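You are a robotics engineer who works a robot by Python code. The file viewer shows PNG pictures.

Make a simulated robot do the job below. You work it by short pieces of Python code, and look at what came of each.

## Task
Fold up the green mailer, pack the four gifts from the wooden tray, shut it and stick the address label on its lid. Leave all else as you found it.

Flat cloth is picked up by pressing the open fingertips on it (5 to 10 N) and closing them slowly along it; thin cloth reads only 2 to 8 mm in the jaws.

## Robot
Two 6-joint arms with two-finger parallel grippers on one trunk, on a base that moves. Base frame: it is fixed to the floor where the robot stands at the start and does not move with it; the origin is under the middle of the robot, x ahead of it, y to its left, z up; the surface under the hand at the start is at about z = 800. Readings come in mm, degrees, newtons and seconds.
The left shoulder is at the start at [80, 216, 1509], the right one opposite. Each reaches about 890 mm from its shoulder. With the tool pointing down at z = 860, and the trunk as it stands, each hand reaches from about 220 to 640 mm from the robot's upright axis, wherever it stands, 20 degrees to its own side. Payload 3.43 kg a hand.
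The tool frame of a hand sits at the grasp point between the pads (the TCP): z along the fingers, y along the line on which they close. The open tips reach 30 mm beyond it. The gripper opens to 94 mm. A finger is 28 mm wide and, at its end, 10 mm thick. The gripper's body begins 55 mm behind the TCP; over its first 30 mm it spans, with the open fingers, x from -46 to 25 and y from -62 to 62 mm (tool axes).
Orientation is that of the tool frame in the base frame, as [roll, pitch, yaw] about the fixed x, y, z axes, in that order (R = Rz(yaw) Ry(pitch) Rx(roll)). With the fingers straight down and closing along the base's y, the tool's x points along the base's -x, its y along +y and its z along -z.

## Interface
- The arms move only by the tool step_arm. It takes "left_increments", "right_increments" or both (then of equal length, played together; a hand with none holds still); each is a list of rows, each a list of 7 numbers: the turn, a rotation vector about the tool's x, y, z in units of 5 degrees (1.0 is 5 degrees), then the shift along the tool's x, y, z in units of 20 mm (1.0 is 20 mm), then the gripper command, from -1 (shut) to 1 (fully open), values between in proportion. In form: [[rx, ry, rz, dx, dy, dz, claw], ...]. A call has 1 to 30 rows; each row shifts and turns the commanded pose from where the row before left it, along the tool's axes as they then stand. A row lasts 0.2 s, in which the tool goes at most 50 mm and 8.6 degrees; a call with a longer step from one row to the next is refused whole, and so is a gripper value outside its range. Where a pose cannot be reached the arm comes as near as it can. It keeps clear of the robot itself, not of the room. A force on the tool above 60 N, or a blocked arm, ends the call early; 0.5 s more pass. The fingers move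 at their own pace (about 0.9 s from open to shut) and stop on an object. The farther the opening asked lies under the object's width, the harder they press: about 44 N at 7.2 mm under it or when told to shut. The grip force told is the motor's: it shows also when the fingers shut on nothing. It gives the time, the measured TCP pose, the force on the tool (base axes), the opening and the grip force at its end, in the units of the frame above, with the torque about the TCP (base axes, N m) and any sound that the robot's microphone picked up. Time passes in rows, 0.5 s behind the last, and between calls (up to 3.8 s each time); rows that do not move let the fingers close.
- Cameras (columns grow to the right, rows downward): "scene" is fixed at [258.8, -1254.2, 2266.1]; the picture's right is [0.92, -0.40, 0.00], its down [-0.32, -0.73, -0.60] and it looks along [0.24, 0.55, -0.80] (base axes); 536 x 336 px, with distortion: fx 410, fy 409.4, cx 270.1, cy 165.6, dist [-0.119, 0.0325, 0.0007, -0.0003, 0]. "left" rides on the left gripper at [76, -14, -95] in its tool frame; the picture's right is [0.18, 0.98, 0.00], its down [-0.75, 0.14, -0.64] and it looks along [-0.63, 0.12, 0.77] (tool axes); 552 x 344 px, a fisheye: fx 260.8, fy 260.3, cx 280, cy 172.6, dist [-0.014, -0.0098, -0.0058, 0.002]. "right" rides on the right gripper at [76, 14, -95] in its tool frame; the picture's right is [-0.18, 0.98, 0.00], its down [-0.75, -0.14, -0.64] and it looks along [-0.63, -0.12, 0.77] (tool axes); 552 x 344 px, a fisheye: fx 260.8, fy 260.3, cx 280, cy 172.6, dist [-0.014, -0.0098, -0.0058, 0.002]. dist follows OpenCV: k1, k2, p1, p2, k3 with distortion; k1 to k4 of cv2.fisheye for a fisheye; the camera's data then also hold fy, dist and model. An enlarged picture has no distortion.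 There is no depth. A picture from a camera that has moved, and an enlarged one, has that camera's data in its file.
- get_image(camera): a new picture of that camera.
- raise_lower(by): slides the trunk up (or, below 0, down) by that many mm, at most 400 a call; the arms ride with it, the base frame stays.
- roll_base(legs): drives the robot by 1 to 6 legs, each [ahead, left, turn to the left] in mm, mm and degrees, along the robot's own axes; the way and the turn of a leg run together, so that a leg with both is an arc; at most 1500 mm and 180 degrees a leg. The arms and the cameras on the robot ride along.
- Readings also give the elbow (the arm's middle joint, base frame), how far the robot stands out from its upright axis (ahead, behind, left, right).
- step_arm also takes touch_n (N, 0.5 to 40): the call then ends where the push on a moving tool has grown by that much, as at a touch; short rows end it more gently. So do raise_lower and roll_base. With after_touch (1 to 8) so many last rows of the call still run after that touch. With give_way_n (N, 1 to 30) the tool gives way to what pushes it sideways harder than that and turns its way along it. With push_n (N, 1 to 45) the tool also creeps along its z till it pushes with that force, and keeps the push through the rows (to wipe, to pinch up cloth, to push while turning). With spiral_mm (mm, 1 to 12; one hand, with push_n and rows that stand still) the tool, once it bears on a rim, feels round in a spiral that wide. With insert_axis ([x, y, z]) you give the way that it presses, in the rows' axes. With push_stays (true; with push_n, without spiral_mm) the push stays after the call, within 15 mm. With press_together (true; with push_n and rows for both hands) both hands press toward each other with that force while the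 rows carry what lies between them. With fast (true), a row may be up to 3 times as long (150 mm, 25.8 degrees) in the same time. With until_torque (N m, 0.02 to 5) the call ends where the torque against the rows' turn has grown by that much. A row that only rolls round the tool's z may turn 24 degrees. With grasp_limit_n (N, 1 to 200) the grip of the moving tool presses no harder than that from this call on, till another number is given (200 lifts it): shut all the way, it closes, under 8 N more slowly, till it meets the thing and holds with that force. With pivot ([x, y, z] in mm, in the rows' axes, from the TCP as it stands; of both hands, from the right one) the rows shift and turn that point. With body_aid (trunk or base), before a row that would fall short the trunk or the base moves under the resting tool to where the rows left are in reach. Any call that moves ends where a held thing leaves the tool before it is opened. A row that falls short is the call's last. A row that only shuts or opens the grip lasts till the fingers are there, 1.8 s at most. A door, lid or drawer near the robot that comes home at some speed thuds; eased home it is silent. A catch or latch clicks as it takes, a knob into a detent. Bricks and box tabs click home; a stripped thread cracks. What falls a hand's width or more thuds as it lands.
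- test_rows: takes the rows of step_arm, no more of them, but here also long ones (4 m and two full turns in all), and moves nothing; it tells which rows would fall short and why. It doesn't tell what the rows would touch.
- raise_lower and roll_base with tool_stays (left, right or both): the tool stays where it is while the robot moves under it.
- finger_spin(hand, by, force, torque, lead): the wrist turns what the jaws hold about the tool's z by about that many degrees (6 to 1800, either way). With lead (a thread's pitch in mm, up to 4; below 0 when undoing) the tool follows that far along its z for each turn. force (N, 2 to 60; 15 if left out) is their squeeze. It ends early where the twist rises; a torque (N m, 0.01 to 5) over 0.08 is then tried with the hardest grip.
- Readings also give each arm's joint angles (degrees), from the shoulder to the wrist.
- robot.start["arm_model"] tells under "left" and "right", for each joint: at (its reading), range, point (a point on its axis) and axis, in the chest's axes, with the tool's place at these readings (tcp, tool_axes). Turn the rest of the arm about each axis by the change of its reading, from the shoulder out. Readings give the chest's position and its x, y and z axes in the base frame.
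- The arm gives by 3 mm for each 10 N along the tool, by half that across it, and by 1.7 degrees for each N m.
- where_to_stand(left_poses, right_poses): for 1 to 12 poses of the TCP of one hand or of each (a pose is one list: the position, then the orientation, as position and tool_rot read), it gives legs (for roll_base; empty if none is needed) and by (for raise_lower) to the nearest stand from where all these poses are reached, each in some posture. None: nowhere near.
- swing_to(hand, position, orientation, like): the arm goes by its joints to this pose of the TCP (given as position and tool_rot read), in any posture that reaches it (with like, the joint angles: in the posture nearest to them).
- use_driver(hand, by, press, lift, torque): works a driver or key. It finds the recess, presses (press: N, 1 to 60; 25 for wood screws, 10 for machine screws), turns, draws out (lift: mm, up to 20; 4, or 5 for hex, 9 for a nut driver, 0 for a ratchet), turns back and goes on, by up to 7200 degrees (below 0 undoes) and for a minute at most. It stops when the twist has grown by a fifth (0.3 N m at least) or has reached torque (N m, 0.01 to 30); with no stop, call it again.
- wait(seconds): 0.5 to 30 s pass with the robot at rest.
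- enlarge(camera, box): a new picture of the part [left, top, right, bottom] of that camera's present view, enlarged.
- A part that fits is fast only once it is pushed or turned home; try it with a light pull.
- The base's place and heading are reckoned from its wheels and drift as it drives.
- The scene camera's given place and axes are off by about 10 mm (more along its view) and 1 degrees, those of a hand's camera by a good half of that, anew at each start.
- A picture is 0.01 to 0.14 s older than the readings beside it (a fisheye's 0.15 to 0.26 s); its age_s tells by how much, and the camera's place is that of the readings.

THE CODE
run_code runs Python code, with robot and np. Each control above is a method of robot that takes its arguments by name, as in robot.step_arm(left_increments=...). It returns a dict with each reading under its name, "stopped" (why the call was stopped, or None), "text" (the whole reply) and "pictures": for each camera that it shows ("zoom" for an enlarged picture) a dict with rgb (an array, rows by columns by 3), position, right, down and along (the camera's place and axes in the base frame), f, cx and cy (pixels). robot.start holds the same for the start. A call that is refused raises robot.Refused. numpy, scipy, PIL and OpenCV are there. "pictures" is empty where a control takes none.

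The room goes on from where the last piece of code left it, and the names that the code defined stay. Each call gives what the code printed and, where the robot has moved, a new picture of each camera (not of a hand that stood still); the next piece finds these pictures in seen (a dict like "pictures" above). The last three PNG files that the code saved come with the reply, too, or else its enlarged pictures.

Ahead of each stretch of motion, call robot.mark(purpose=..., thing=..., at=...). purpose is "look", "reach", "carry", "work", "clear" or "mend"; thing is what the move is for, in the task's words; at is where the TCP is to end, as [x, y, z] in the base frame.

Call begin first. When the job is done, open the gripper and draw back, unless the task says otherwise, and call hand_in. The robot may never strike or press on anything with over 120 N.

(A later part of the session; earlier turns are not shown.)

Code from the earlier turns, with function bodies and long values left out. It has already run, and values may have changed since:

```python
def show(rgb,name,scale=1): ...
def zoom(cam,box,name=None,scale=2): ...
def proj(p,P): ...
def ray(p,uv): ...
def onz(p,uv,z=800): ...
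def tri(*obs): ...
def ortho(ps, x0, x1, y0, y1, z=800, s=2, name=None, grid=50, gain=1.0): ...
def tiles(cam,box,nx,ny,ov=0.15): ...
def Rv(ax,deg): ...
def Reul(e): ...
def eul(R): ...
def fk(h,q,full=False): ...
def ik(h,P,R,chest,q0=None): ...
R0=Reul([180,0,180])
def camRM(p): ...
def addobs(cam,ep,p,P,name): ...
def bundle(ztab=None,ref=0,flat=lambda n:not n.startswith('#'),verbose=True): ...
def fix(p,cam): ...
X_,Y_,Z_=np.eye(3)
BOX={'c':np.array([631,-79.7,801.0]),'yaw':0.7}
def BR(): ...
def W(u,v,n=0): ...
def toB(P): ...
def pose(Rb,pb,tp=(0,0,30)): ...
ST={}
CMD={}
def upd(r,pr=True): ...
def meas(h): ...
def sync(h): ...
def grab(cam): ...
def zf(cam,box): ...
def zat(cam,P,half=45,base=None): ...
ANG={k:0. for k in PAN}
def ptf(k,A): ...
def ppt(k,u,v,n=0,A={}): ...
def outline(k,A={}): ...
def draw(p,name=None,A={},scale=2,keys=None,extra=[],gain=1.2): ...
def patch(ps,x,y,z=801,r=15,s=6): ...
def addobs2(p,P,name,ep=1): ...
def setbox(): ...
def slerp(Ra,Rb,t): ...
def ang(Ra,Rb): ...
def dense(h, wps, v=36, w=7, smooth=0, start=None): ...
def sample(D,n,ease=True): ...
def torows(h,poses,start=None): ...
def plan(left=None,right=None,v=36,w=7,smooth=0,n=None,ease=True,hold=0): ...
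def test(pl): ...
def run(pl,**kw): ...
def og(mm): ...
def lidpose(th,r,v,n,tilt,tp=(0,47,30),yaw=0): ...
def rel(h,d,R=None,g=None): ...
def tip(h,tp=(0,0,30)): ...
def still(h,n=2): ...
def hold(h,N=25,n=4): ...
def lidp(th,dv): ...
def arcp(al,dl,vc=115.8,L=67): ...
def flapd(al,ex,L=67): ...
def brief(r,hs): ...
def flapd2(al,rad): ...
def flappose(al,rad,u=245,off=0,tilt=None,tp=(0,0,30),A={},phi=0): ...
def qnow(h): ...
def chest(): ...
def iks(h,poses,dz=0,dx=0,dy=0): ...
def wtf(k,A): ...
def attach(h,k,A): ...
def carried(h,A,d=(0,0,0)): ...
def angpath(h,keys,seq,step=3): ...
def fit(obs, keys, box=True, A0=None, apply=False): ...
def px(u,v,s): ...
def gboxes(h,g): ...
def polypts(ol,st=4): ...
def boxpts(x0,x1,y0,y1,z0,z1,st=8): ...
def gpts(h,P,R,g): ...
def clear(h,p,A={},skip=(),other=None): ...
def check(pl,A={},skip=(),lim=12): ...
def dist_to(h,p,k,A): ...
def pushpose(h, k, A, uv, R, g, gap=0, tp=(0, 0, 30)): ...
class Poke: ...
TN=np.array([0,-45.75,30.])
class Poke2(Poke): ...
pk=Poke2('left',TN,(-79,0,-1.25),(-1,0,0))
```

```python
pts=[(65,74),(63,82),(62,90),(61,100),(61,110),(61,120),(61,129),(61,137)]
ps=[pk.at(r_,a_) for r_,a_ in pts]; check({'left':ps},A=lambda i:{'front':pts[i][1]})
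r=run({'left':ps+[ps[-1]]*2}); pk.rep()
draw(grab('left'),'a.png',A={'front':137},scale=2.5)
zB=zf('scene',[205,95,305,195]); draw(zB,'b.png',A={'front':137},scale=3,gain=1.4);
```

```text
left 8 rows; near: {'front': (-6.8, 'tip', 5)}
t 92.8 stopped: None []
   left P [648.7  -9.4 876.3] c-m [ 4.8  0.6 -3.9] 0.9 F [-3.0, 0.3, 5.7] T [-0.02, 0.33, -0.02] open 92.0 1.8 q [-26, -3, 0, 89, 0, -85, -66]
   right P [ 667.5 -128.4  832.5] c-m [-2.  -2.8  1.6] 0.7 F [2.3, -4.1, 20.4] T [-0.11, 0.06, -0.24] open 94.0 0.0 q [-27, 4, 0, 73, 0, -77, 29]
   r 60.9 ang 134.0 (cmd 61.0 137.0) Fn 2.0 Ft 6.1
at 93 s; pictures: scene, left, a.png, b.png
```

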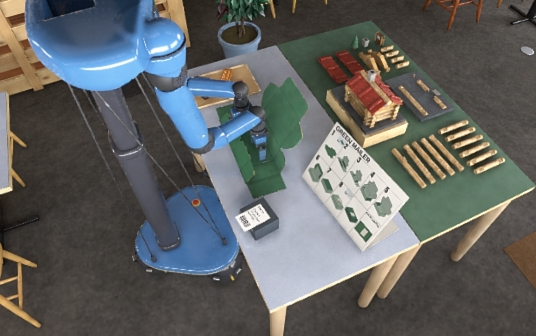

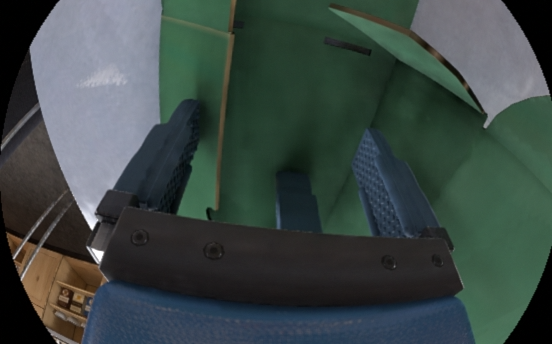

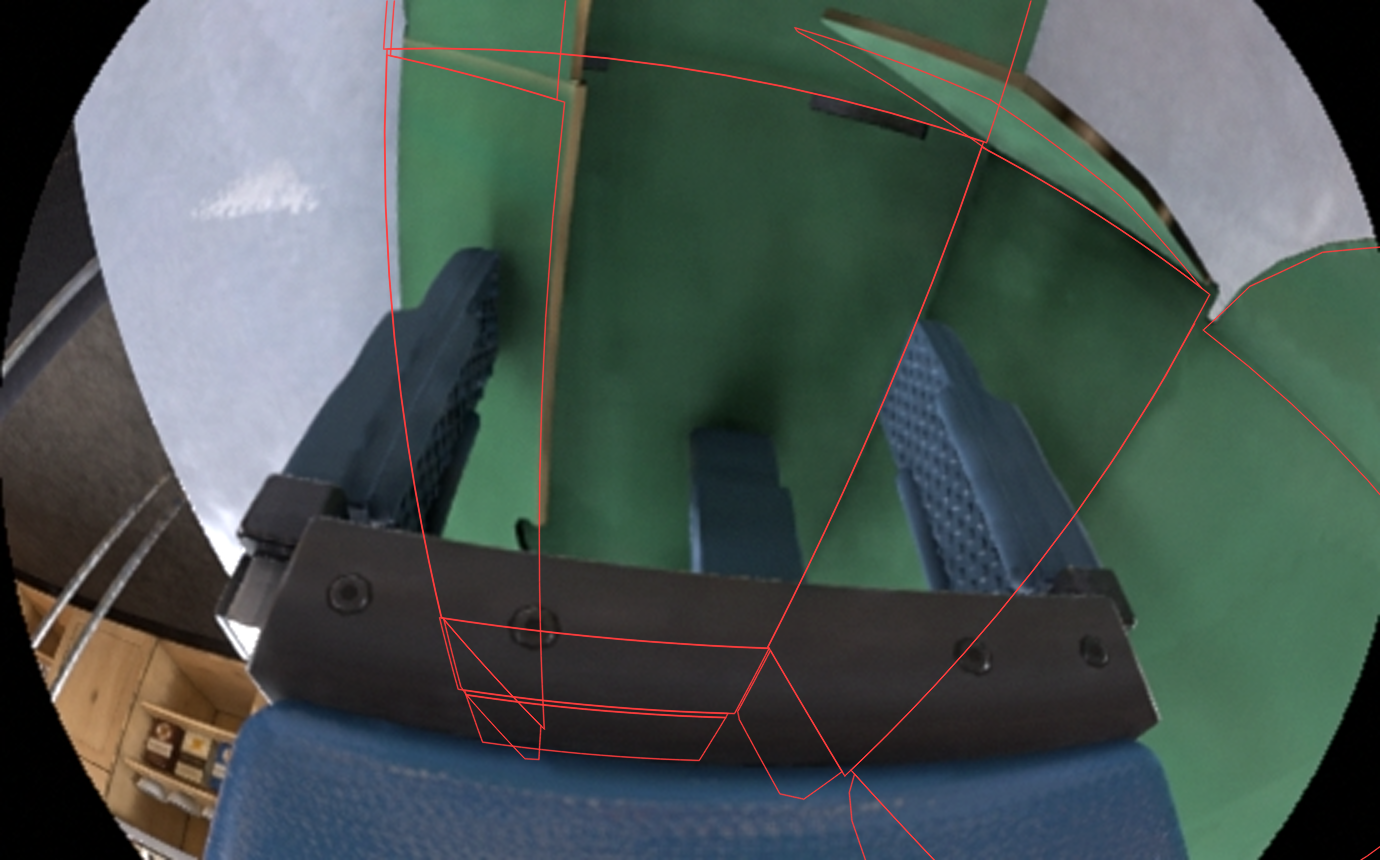

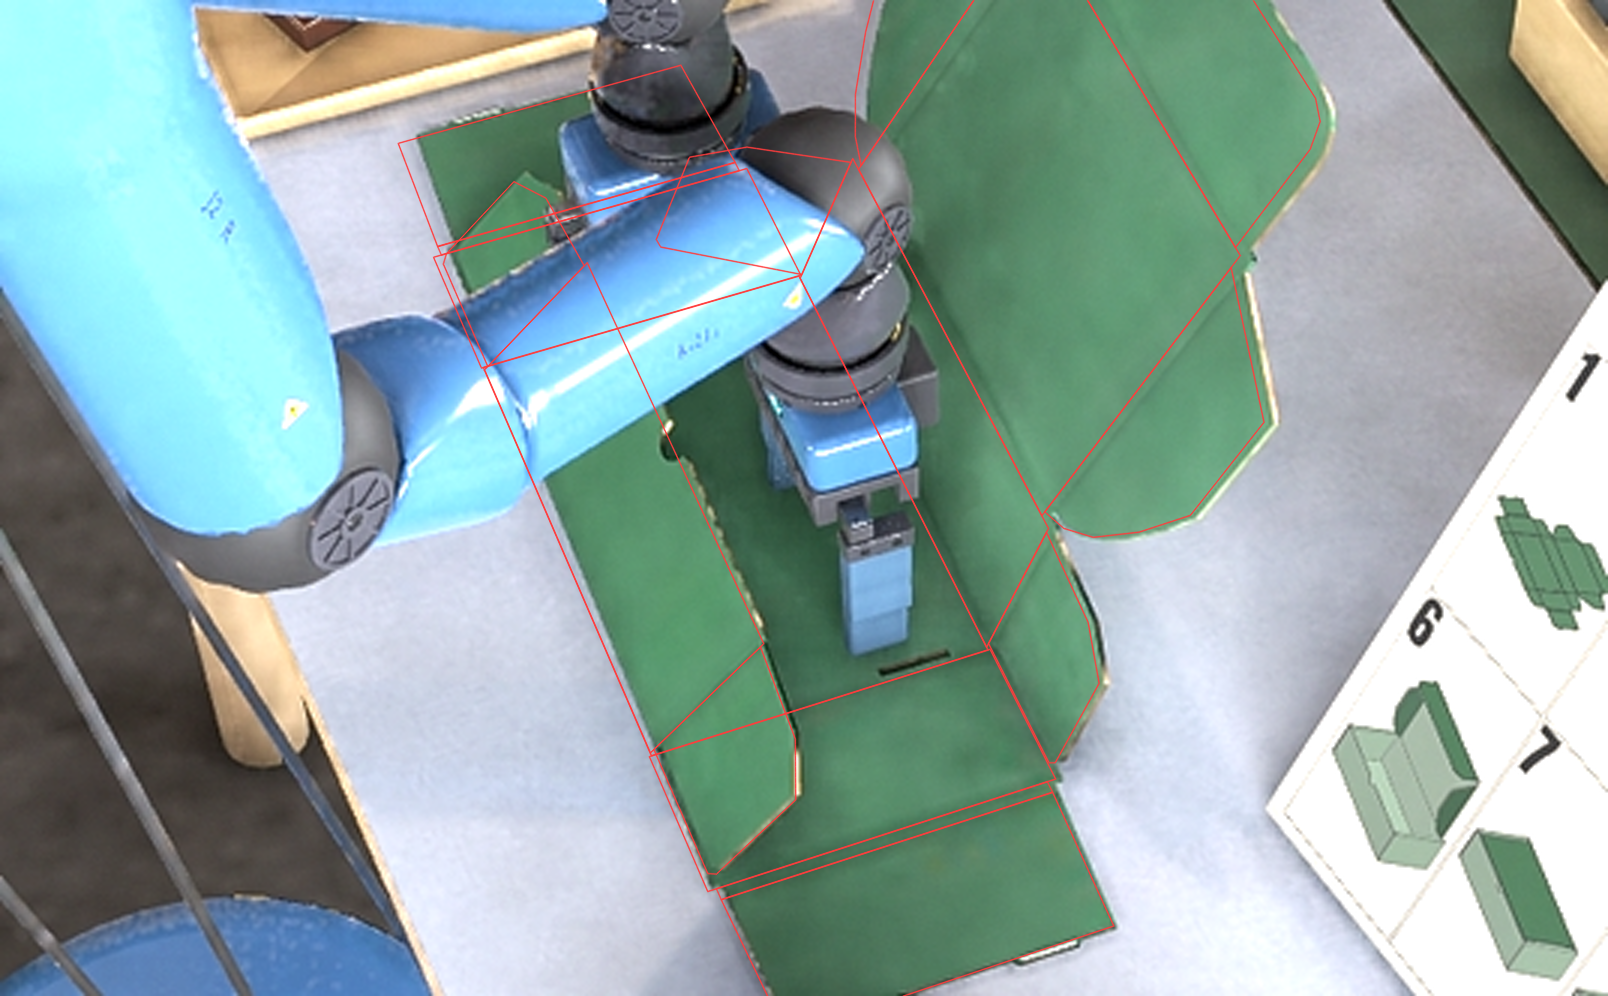

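```python
BOX['c']=np.array([638.2,-79.5,802.5]); BOX['yaw']=-3.1
ps=[pk.at(r_,a_) for r_,a_ in [(62,125),(63,112),(65,98),(70,84),(88,80)]]
Rv0=BR()@Rv(Z_,-90)@R0
wp=(W(-62,135,96)+[0,0,30],Rv0,0.2)
pl=plan(left=ps+[wp],v=24,smooth=6)
robot.mark(purpose='reach',thing='green mailer left front ear',at=wp[0].tolist())
r=run(pl)
L2=grab('left'); draw(L2,'a.png',A={'front':88},scale=2.5)
zB=zf('scene',[205,95,305,195]); draw(zB,'b.png',A={'front':88},scale=3,gain=1.4);
```

```text
t 95.0 stopped: None []
   left P [580.   58.3 930.3] c-m [ 3.6  0.4 -1.8] 0.2 F [0.0, 0.3, 0.6] T [-0.03, -0.02, -0.04] open 65.4 0.1 q [-19, -17, 0, 112, 0, -95, -74]
   right P [ 667.5 -128.4  832.5] c-m [-2.  -2.8  1.6] 0.7 F [-0.5, -3.9, 22.0] T [-0.09, 0.03, -0.27] open 94.0 0.0 q [-27, 4, 0, 74, 0, -77, 29]
at 95 s; pictures: scene, left, a.png, b.png
```

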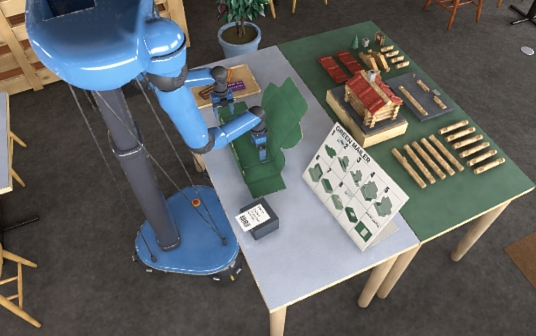

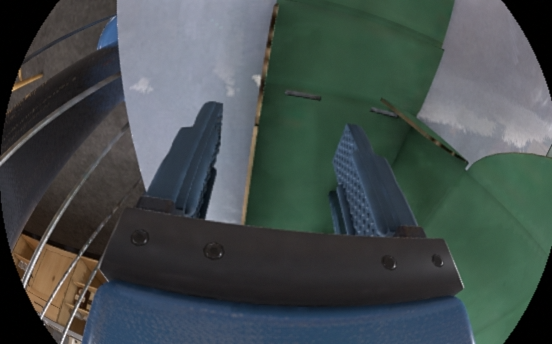

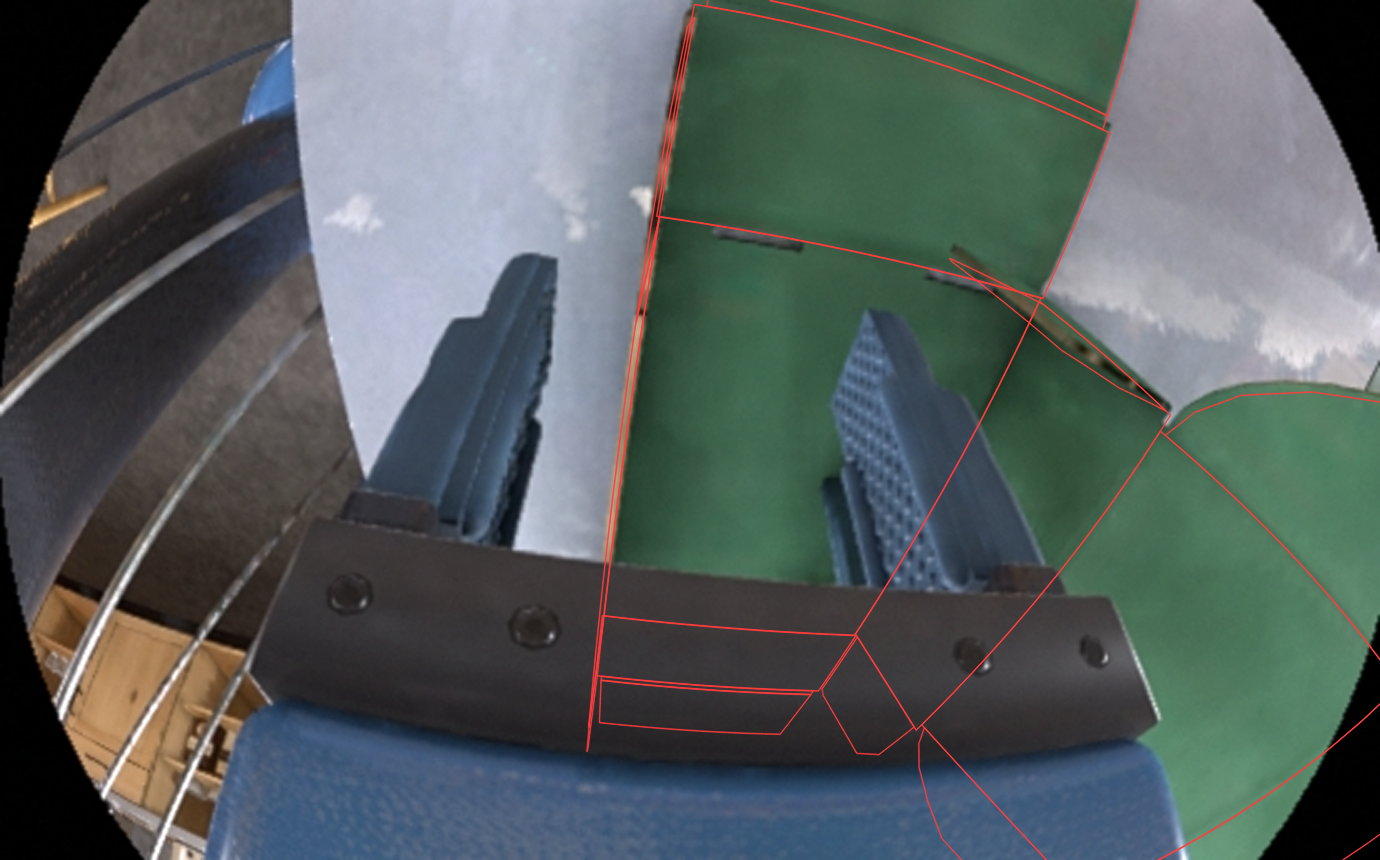

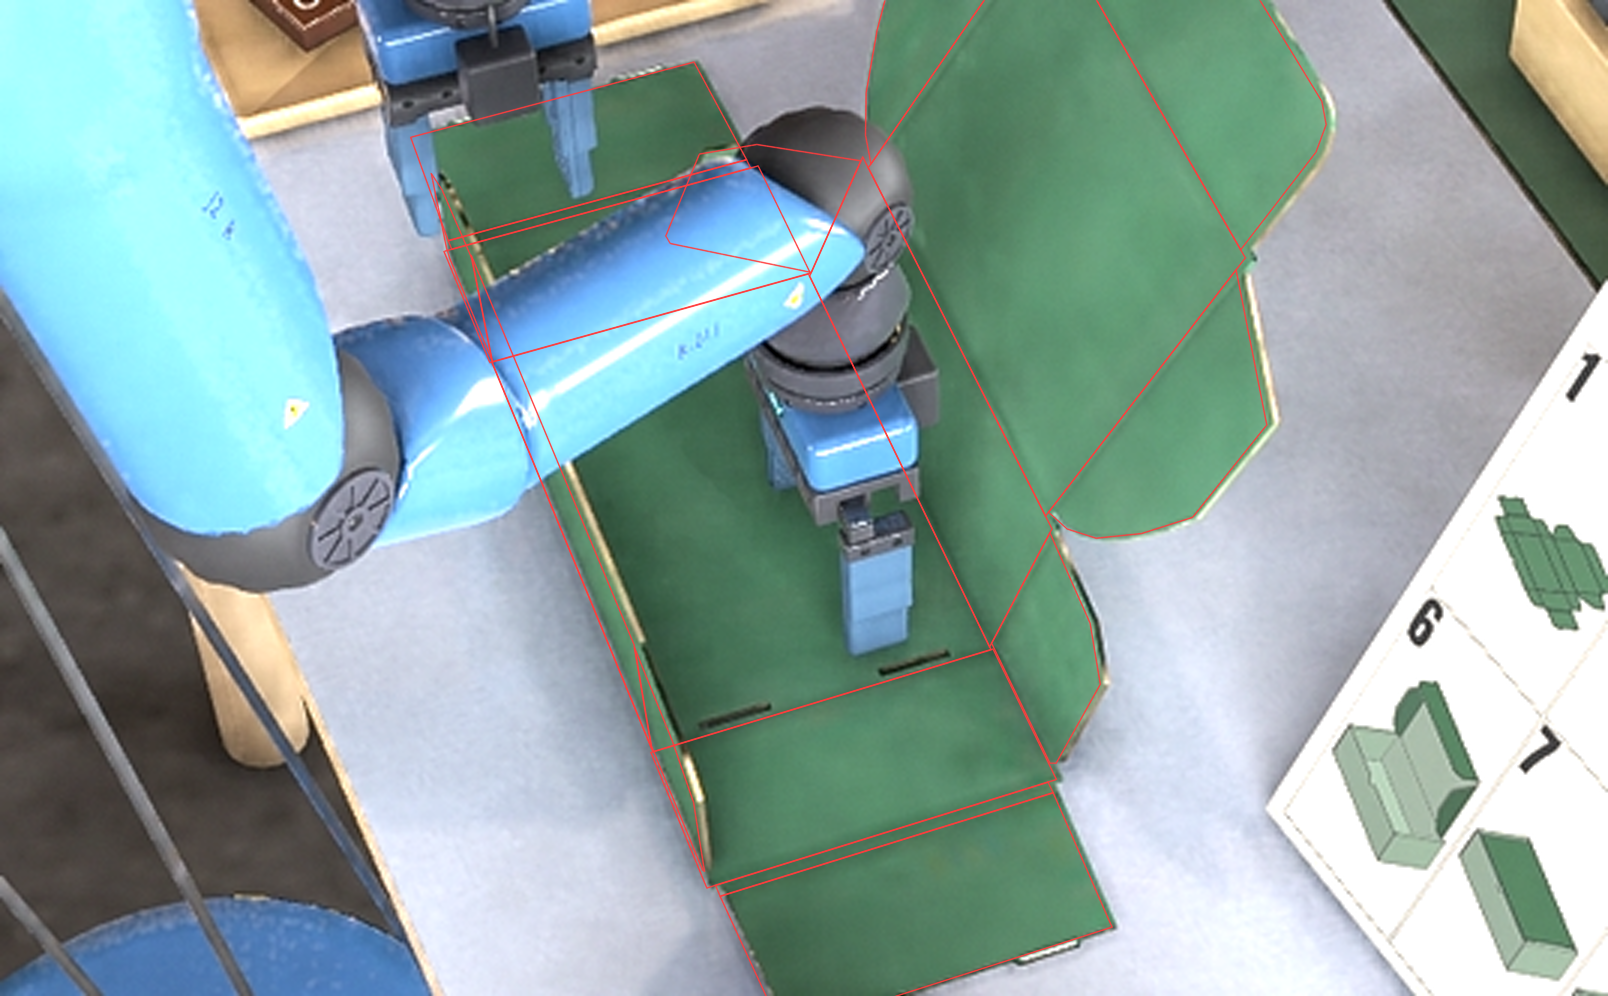

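```python
ANG.update(front=90,earBL=73)
betas=[0,15,30,45,60,75,90,105,120,136]
yaws=np.linspace(-90,-42,len(betas))
ear=[pushpose('left','earFL',{'earFL':b},(-112,122+52),BR()@Rv(Z_,y)@R0,-1.) for b,y in zip(betas,yaws)]
e0=pushpose('left','earFL',{'earFL':0},(-112,122+52),Rv0,-1.,gap=7)
plA=plan(left=[(e0[0]+[3,-8,66],Rv0,-1.),(e0[0]+[-3,0,50],Rv0,-1.),e0],smooth=8,v=22)
plA['left']=[p[:2]+(-1.,) for p in plA['left']]
check(plA); check({'left':ear},A=lambda i:{'earFL':betas[i]})
print([toB(p[0]+p[1]@[0,0,30]).round().tolist() for p in plA['left']])
print([toB(p[0]+p[1]@[0,0,30]).round().tolist() for p in ear])
```

```text
left 8 rows; near: {'earFL': (7.0, 'finger', 7)}
left 10 rows; near: {'earFL': (-0.0, 'finger', 0)}
[[-69.0, 140.0, 96.0], [-83.0, 151.0, 97.0], [-97.0, 162.0, 98.0], [-107.0, 171.0, 88.0], [-109.0, 174.0, 71.0], [-108.0, 174.0, 53.0], [-107.0, 174.0, 39.0], [-107.0, 174.0, 32.0]]
[[-100.0, 174.0, 32.0], [-90.0, 178.0, 32.0], [-76.0, 180.0, 32.0], [-60.0, 176.0, 32.0], [-45.0, 165.0, 32.0], [-35.0, 155.0, 32.0], [-28.0, 146.0, 32.0], [-23.0, 133.0, 32.0], [-23.0, 116.0, 32.0], [-29.0, 99.0, 32.0]]
at 95 s; pictures: none, as the robot has not moved
```

```python
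p1=plan(left=[(e0[0]+[0,-2,60],Rv0,-1.)],n=4); p1['left']=[p[:2]+(-1.,) for p in p1['left']]
r=run(p1)
if ST['left_opening']<8:
    robot.mark(purpose='work',thing='green mailer left front ear',at=ear[-1][0].tolist())
    pl=plan(left=[(e0[0]+[0,0,5],Rv0,-1.)]+ear,v=19,smooth=5); test(pl); r=run(pl)
draw(grab('left'),'a.png',A={'earFL':136},scale=2.5);
```

```text
t 96.5 stopped: None []
   left P [538.6  96.9 927.2] c-m [ 2.5  1.1 -2.7] 0.1 F [0.7, 0.3, 0.0] T [0.03, 0.04, -0.01] open 26.9 0.1 q [-12, -25, 0, 117, 0, -92, -80]
   right P [ 667.5 -128.4  832.5] c-m [-2.  -2.8  1.6] 0.6 F [-1.5, -4.1, 21.9] T [-0.13, 0.01, -0.28] open 94.0 0.2 q [-27, 4, 0, 74, 0, -77, 29]
at 97 s; pictures: scene, left, a.png
```

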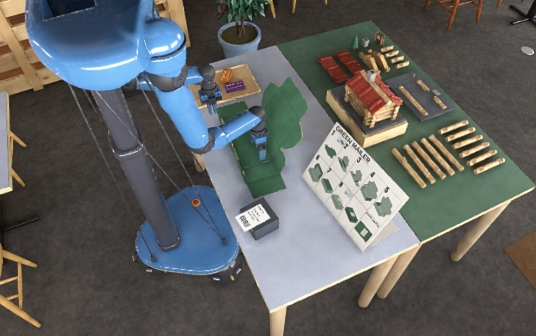

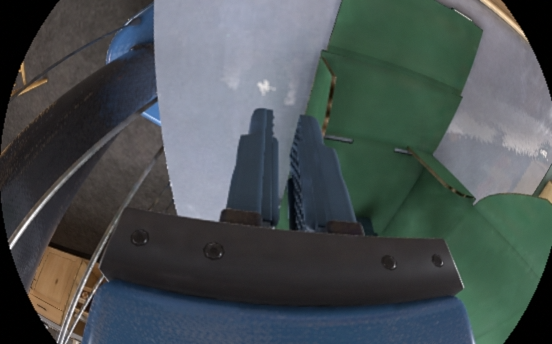

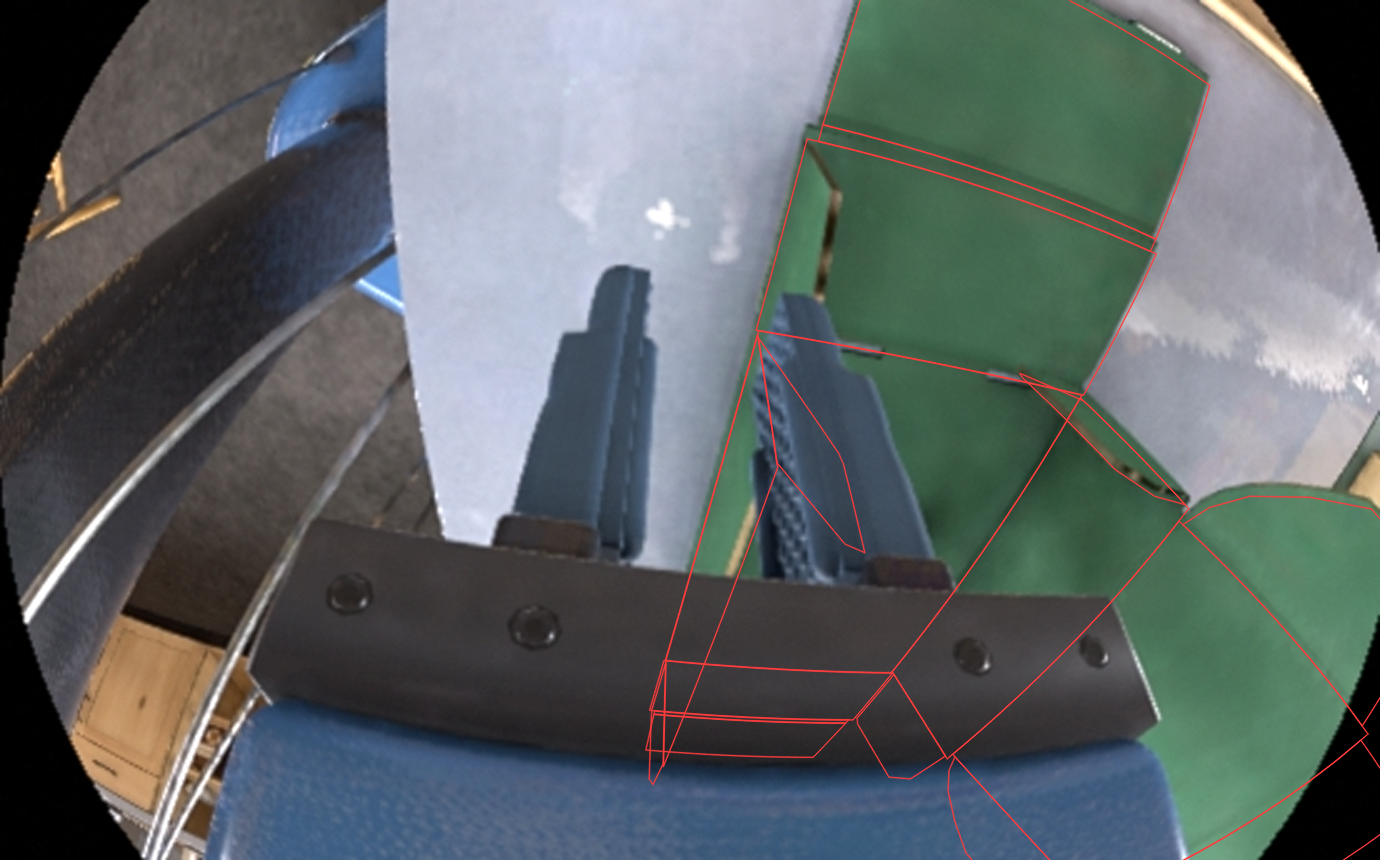

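```python
robot.mark(purpose='work',thing='green mailer left front ear',at=ear[-1][0].tolist())
pl=plan(left=[(e0[0]+[0,0,5],Rv0,-1.)]+ear,v=19,smooth=5); pl['left']=[CMD['left']+(-1.,)]*2+pl['left']; test(pl)
r=run(pl,grasp_limit_n=200)
draw(grab('left'),'a.png',A={'earFL':136},scale=2.5);
```

```text
15 rows: every row is in reach
t 101.0 stopped: None []
   left P [607.8  26.1 868.5] c-m [ 6.6 -5.2 -4. ] 1.8 F [-8.5, 16.3, 10.2] T [0.45, 0.15, 0.19] open 0.1 2.3 q [-24, -9, 0, 94, -1, -86, -20]
   right P [ 669.6 -130.3  836.6] c-m [-4.1 -0.9 -2.5] 1.7 F [3.2, -8.3, 21.4] T [0.52, -0.08, -0.32] open 93.8 0.1 q [-26, 3, 0, 74, 1, -77, 28]
at 101 s; pictures: scene, left, a.png
```

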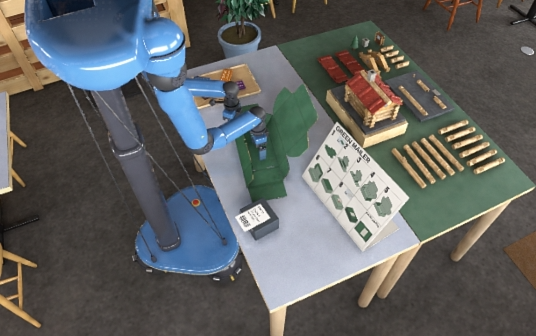

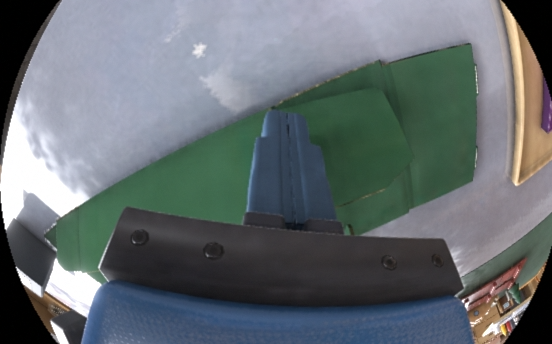

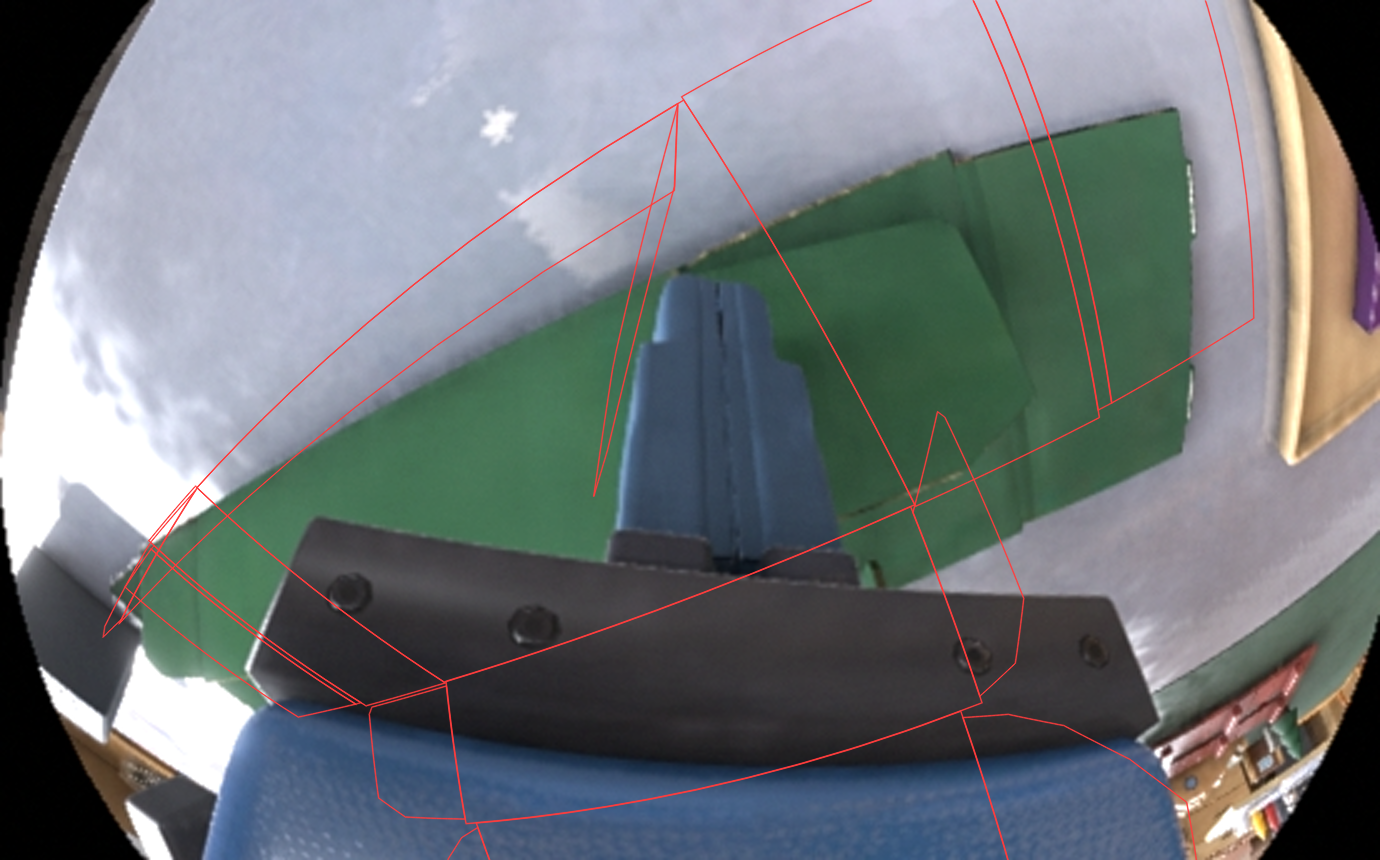

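```python
zB=zf('scene',[200,80,330,215]); show(np.clip(zB['rgb']*1.3,0,255).astype(np.uint8),'b.png',3)
draw(grab('right'),'a.png',scale=2.5,keys=[]);
```

```text
at 101 s; pictures: b.png, a.png
```

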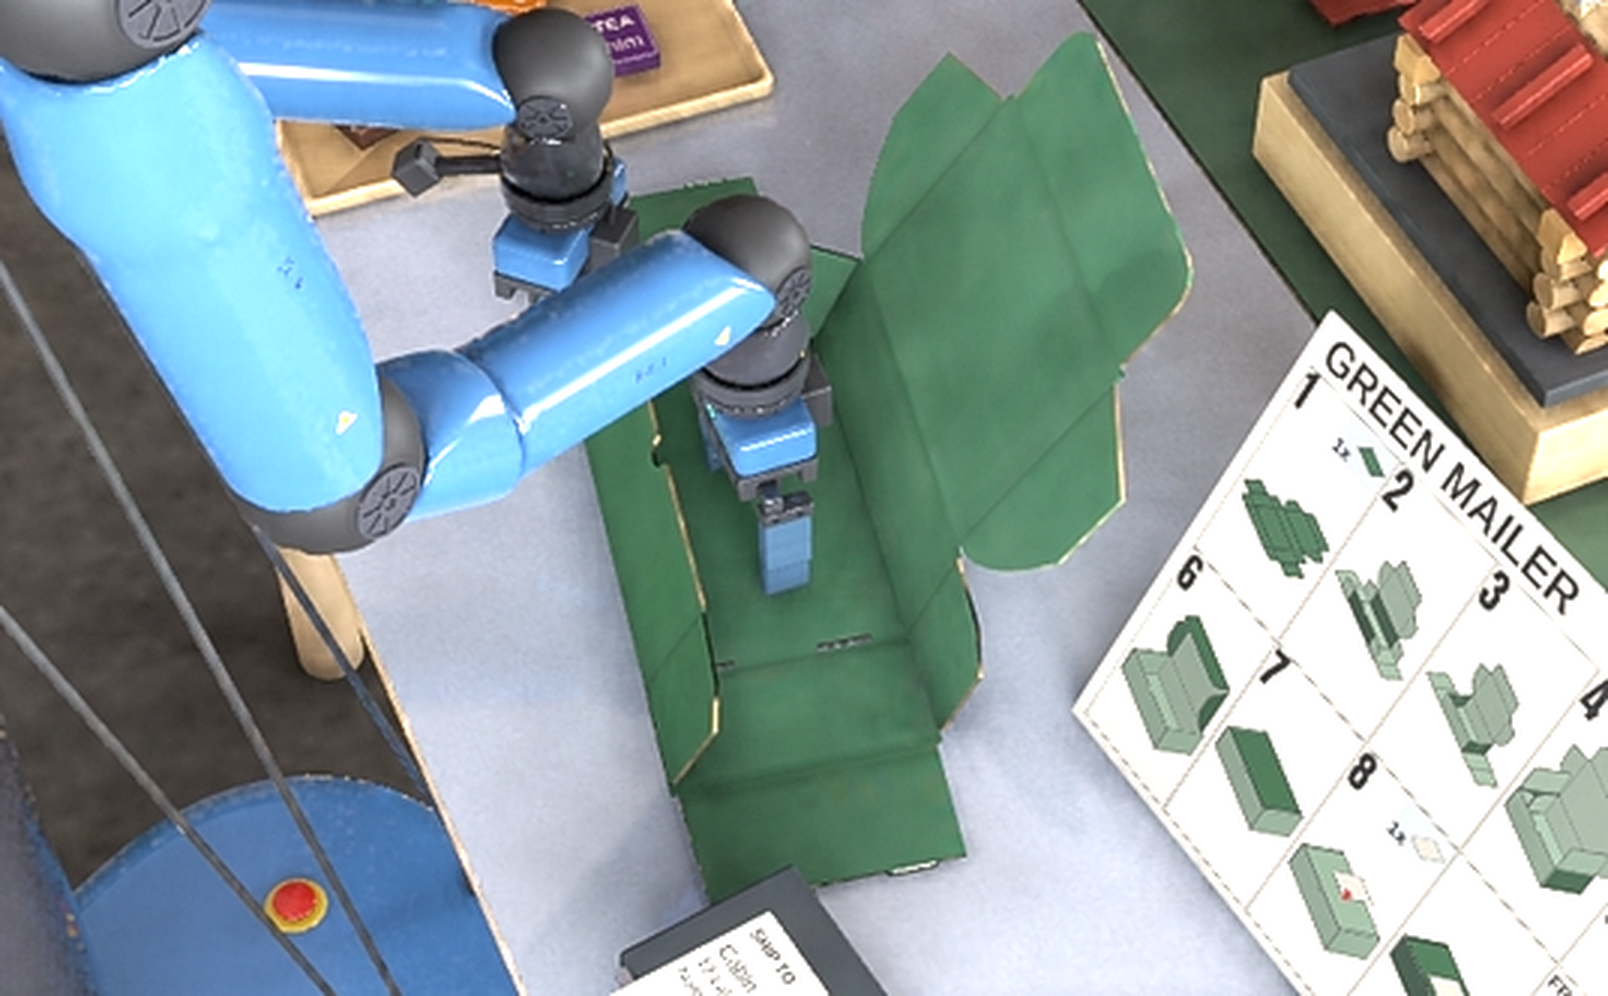

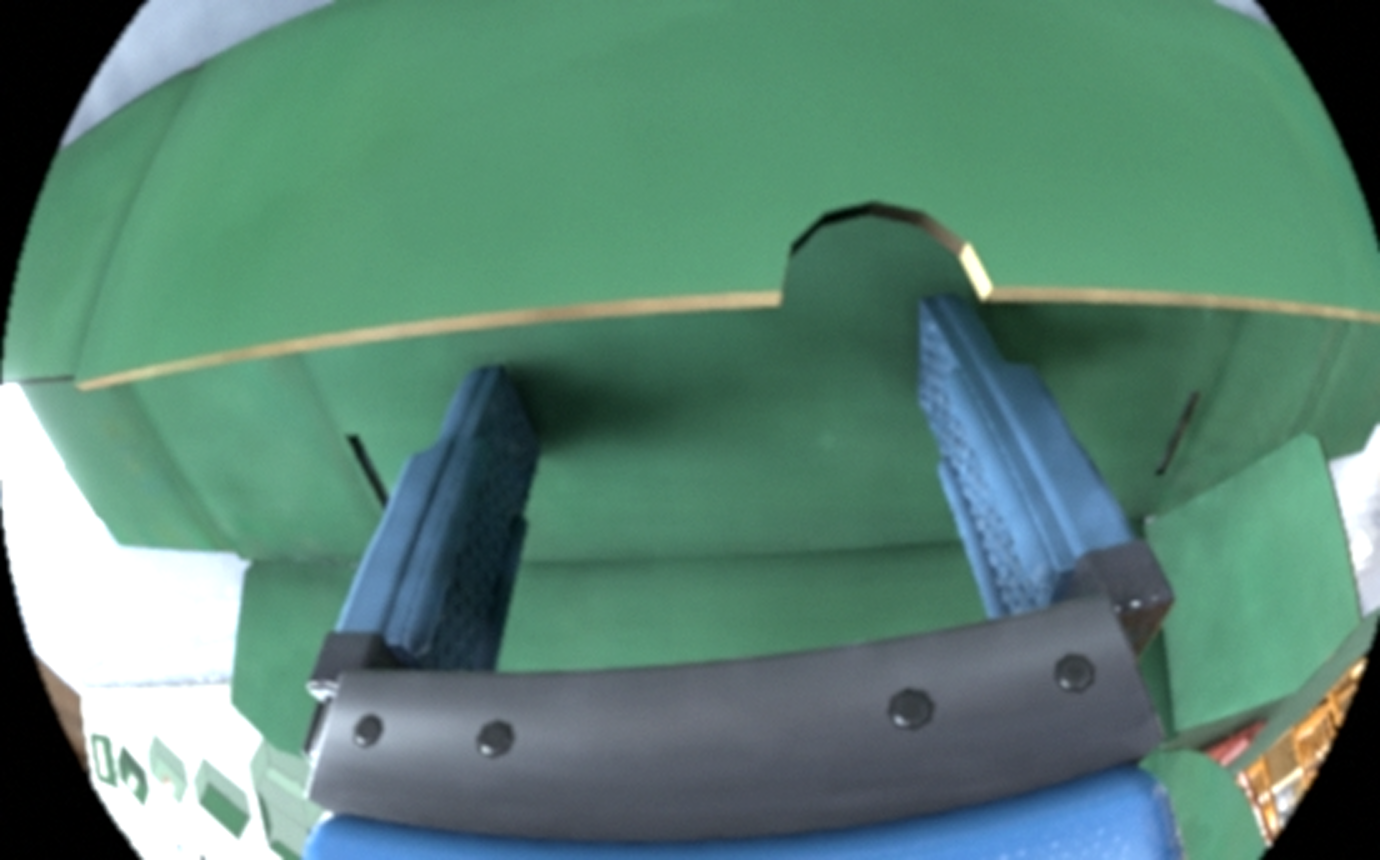

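```python
P,R=meas('left')
w=(P+[-48,42,8],R,-1.)
robot.mark(purpose='mend',thing='green mailer left front ear',at=w[0].tolist())
r=run(plan(left=[(P+[-15,10,3],R,-1.),w],v=16,smooth=5))
L2=grab('left'); draw(L2,'a.png',scale=2.5,keys=[]); R2=grab('right'); draw(R2,'c.png',scale=2.5,keys=[])
zB=zf('scene',[200,80,330,215]); show(np.clip(zB['rgb']*1.3,0,255).astype(np.uint8),'b.png',3)
```

```text
t 103.5 stopped: None []
   left P [557.7  67.7 877.4] c-m [ 2.1  0.4 -0.9] 0.3 F [-0.7, 0.1, -0.7] T [-0.02, -0.01, 0.0] open 0.1 0.1 q [-20, -19, 0, 104, -1, -86, -24]
   right P [ 669.8 -127.5  831.9] c-m [-4.3 -3.7  2.2] 0.5 F [0.8, -2.8, 21.2] T [-0.09, 0.05, -0.29] open 93.7 0.0 q [-27, 4, 0, 73, 0, -77, 29]
at 104 s; pictures: scene, left, a.png, c.png, b.png
```

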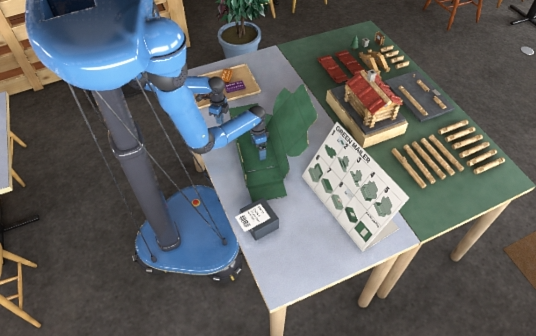

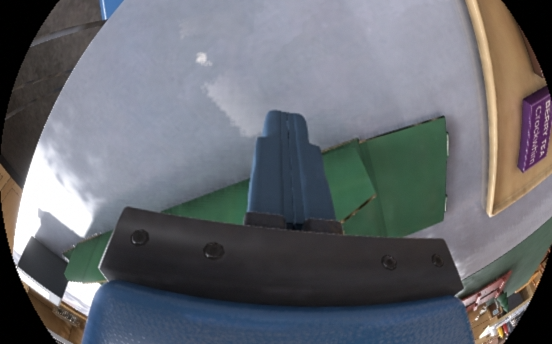

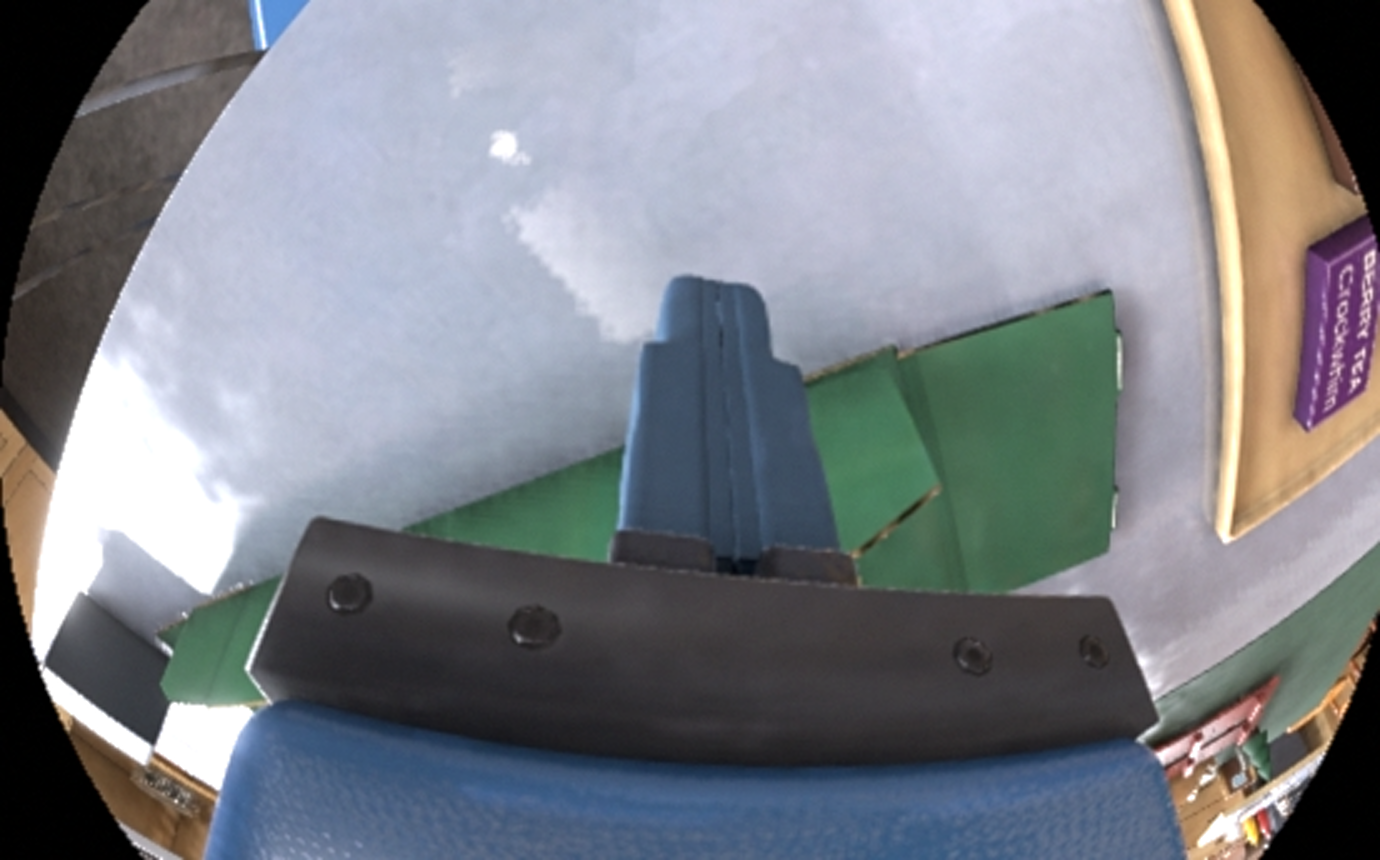

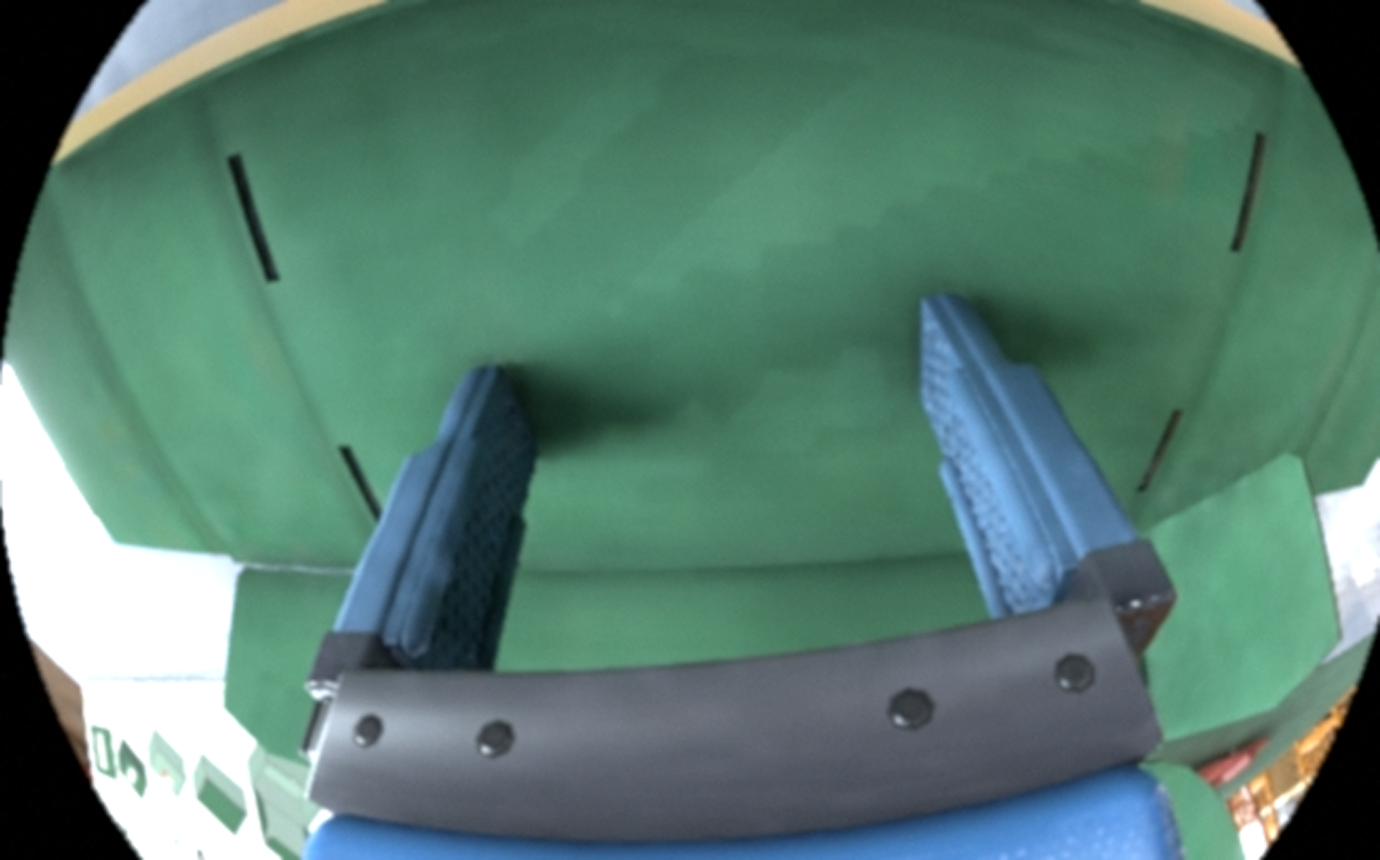

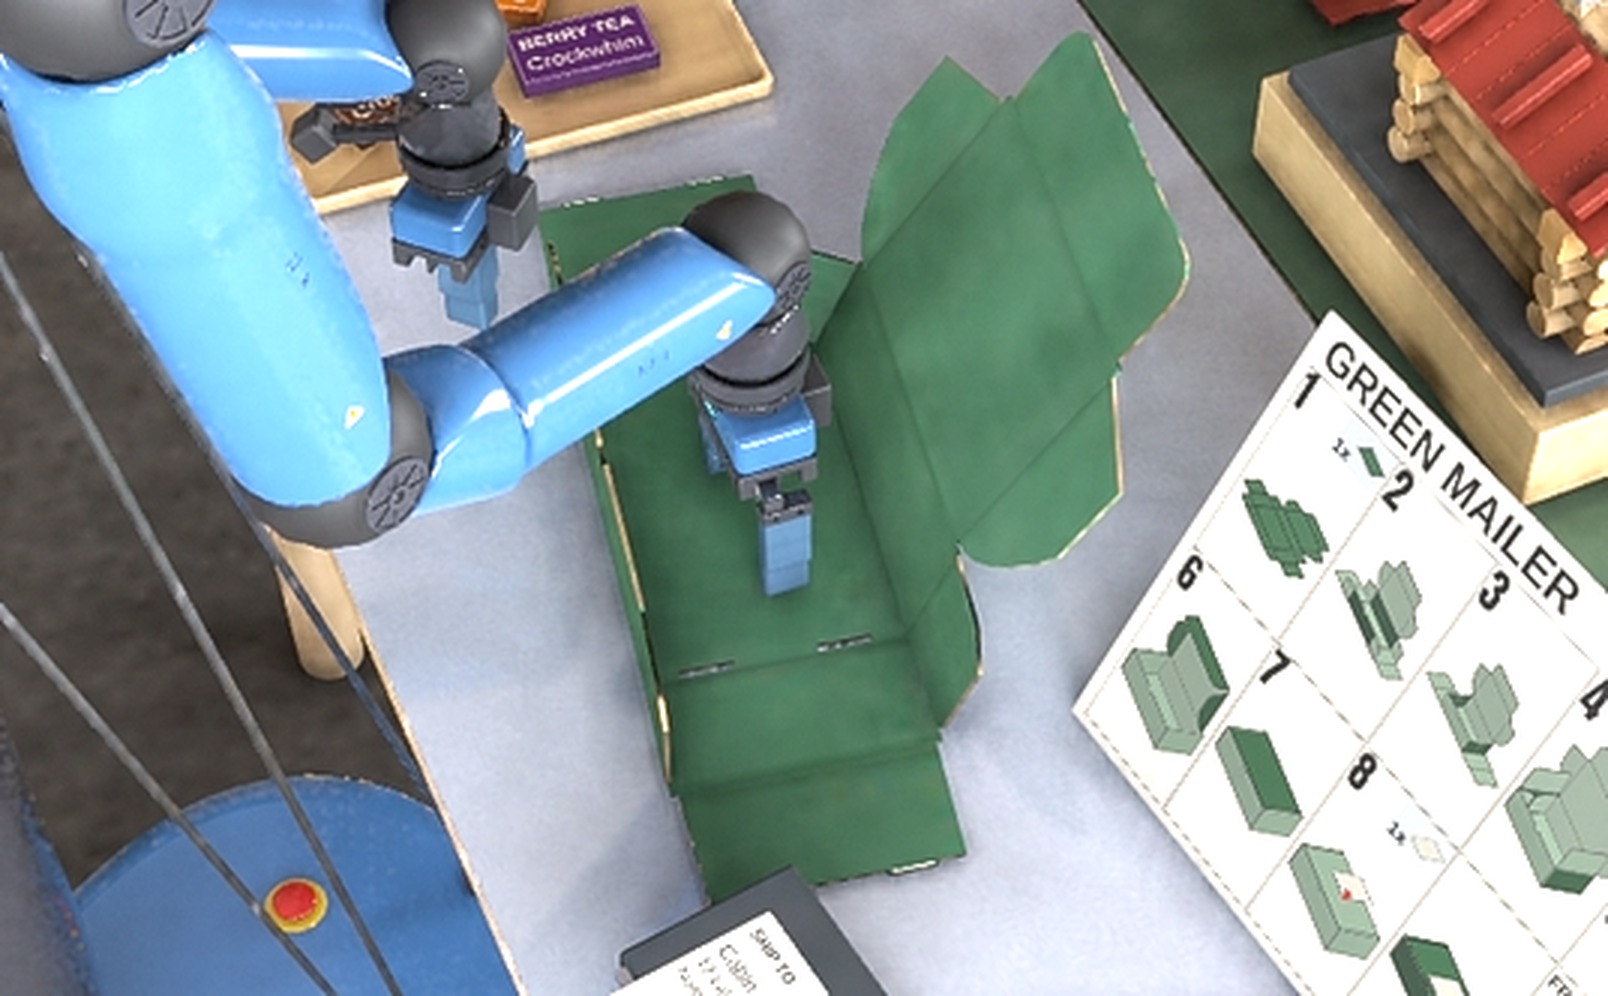

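```python
obs=[(zB,px(844,643,3),'floor',(42.3,-118.7,0)),(zB,px(706,668,3),'floor',(-42.3,-118.7,0)),(zB,px(751,177,3),'inL',(74.5,283,0)),(zB,px(964,854,3),'inR',(74.5,-283,0)),
(zB,px(1117,494,3),'dustR',(282.5,-182,0)),(zB,px(1058,557,3),'dustR',(226,-182,0)),(zB,px(947,58,3),'dustL',(282.5,182,0)),(zB,px(978,670,3),'earBR',(138,-197.3,0)),(zB,px(646,612,3),'front',(-156.3,-122,0)),
(R2,px(253,217,2.5),'floor',(-42.3,-118.7,0)),(R2,px(1248,192,2.5),'floor',(-42.3,118.7,0)),(R2,px(1161,450,2.5),'floor',(42.3,118.7,0)),(R2,px(1301,458,2.5),'earBL',(86.5,197.3,0)),(R2,px(1338,638,2.5),'earBL',(138,197.3,0)),
(L2,px(1111,291,2.5),'inL',(-74.5,283,0)),(L2,px(1108,551,2.5),'inL',(74.5,283,0)),(L2,px(937,487,2.5),'earFL',(-138,197.3,-2.5))]
A1=fit(obs,['back','lid','front','earBL','earFL'],apply=True)
draw(L2,'a.png',scale=2.5); draw(R2,'c.png',scale=2.5);
```

```text
box [ 660.2 -112.1  802.5] -9.96 angles {'back': 66.7, 'lid': -12.6, 'front': 94.1, 'earBL': 75.7, 'earFL': -1.3} res [1.  1.6 2.3 1.3 1.1 0.8 1.2 1.6 2.8 1.6 0.2 1.  0.6 1.3 0.8 1.6 0.1]
at 104 s; pictures: a.png, c.png
```

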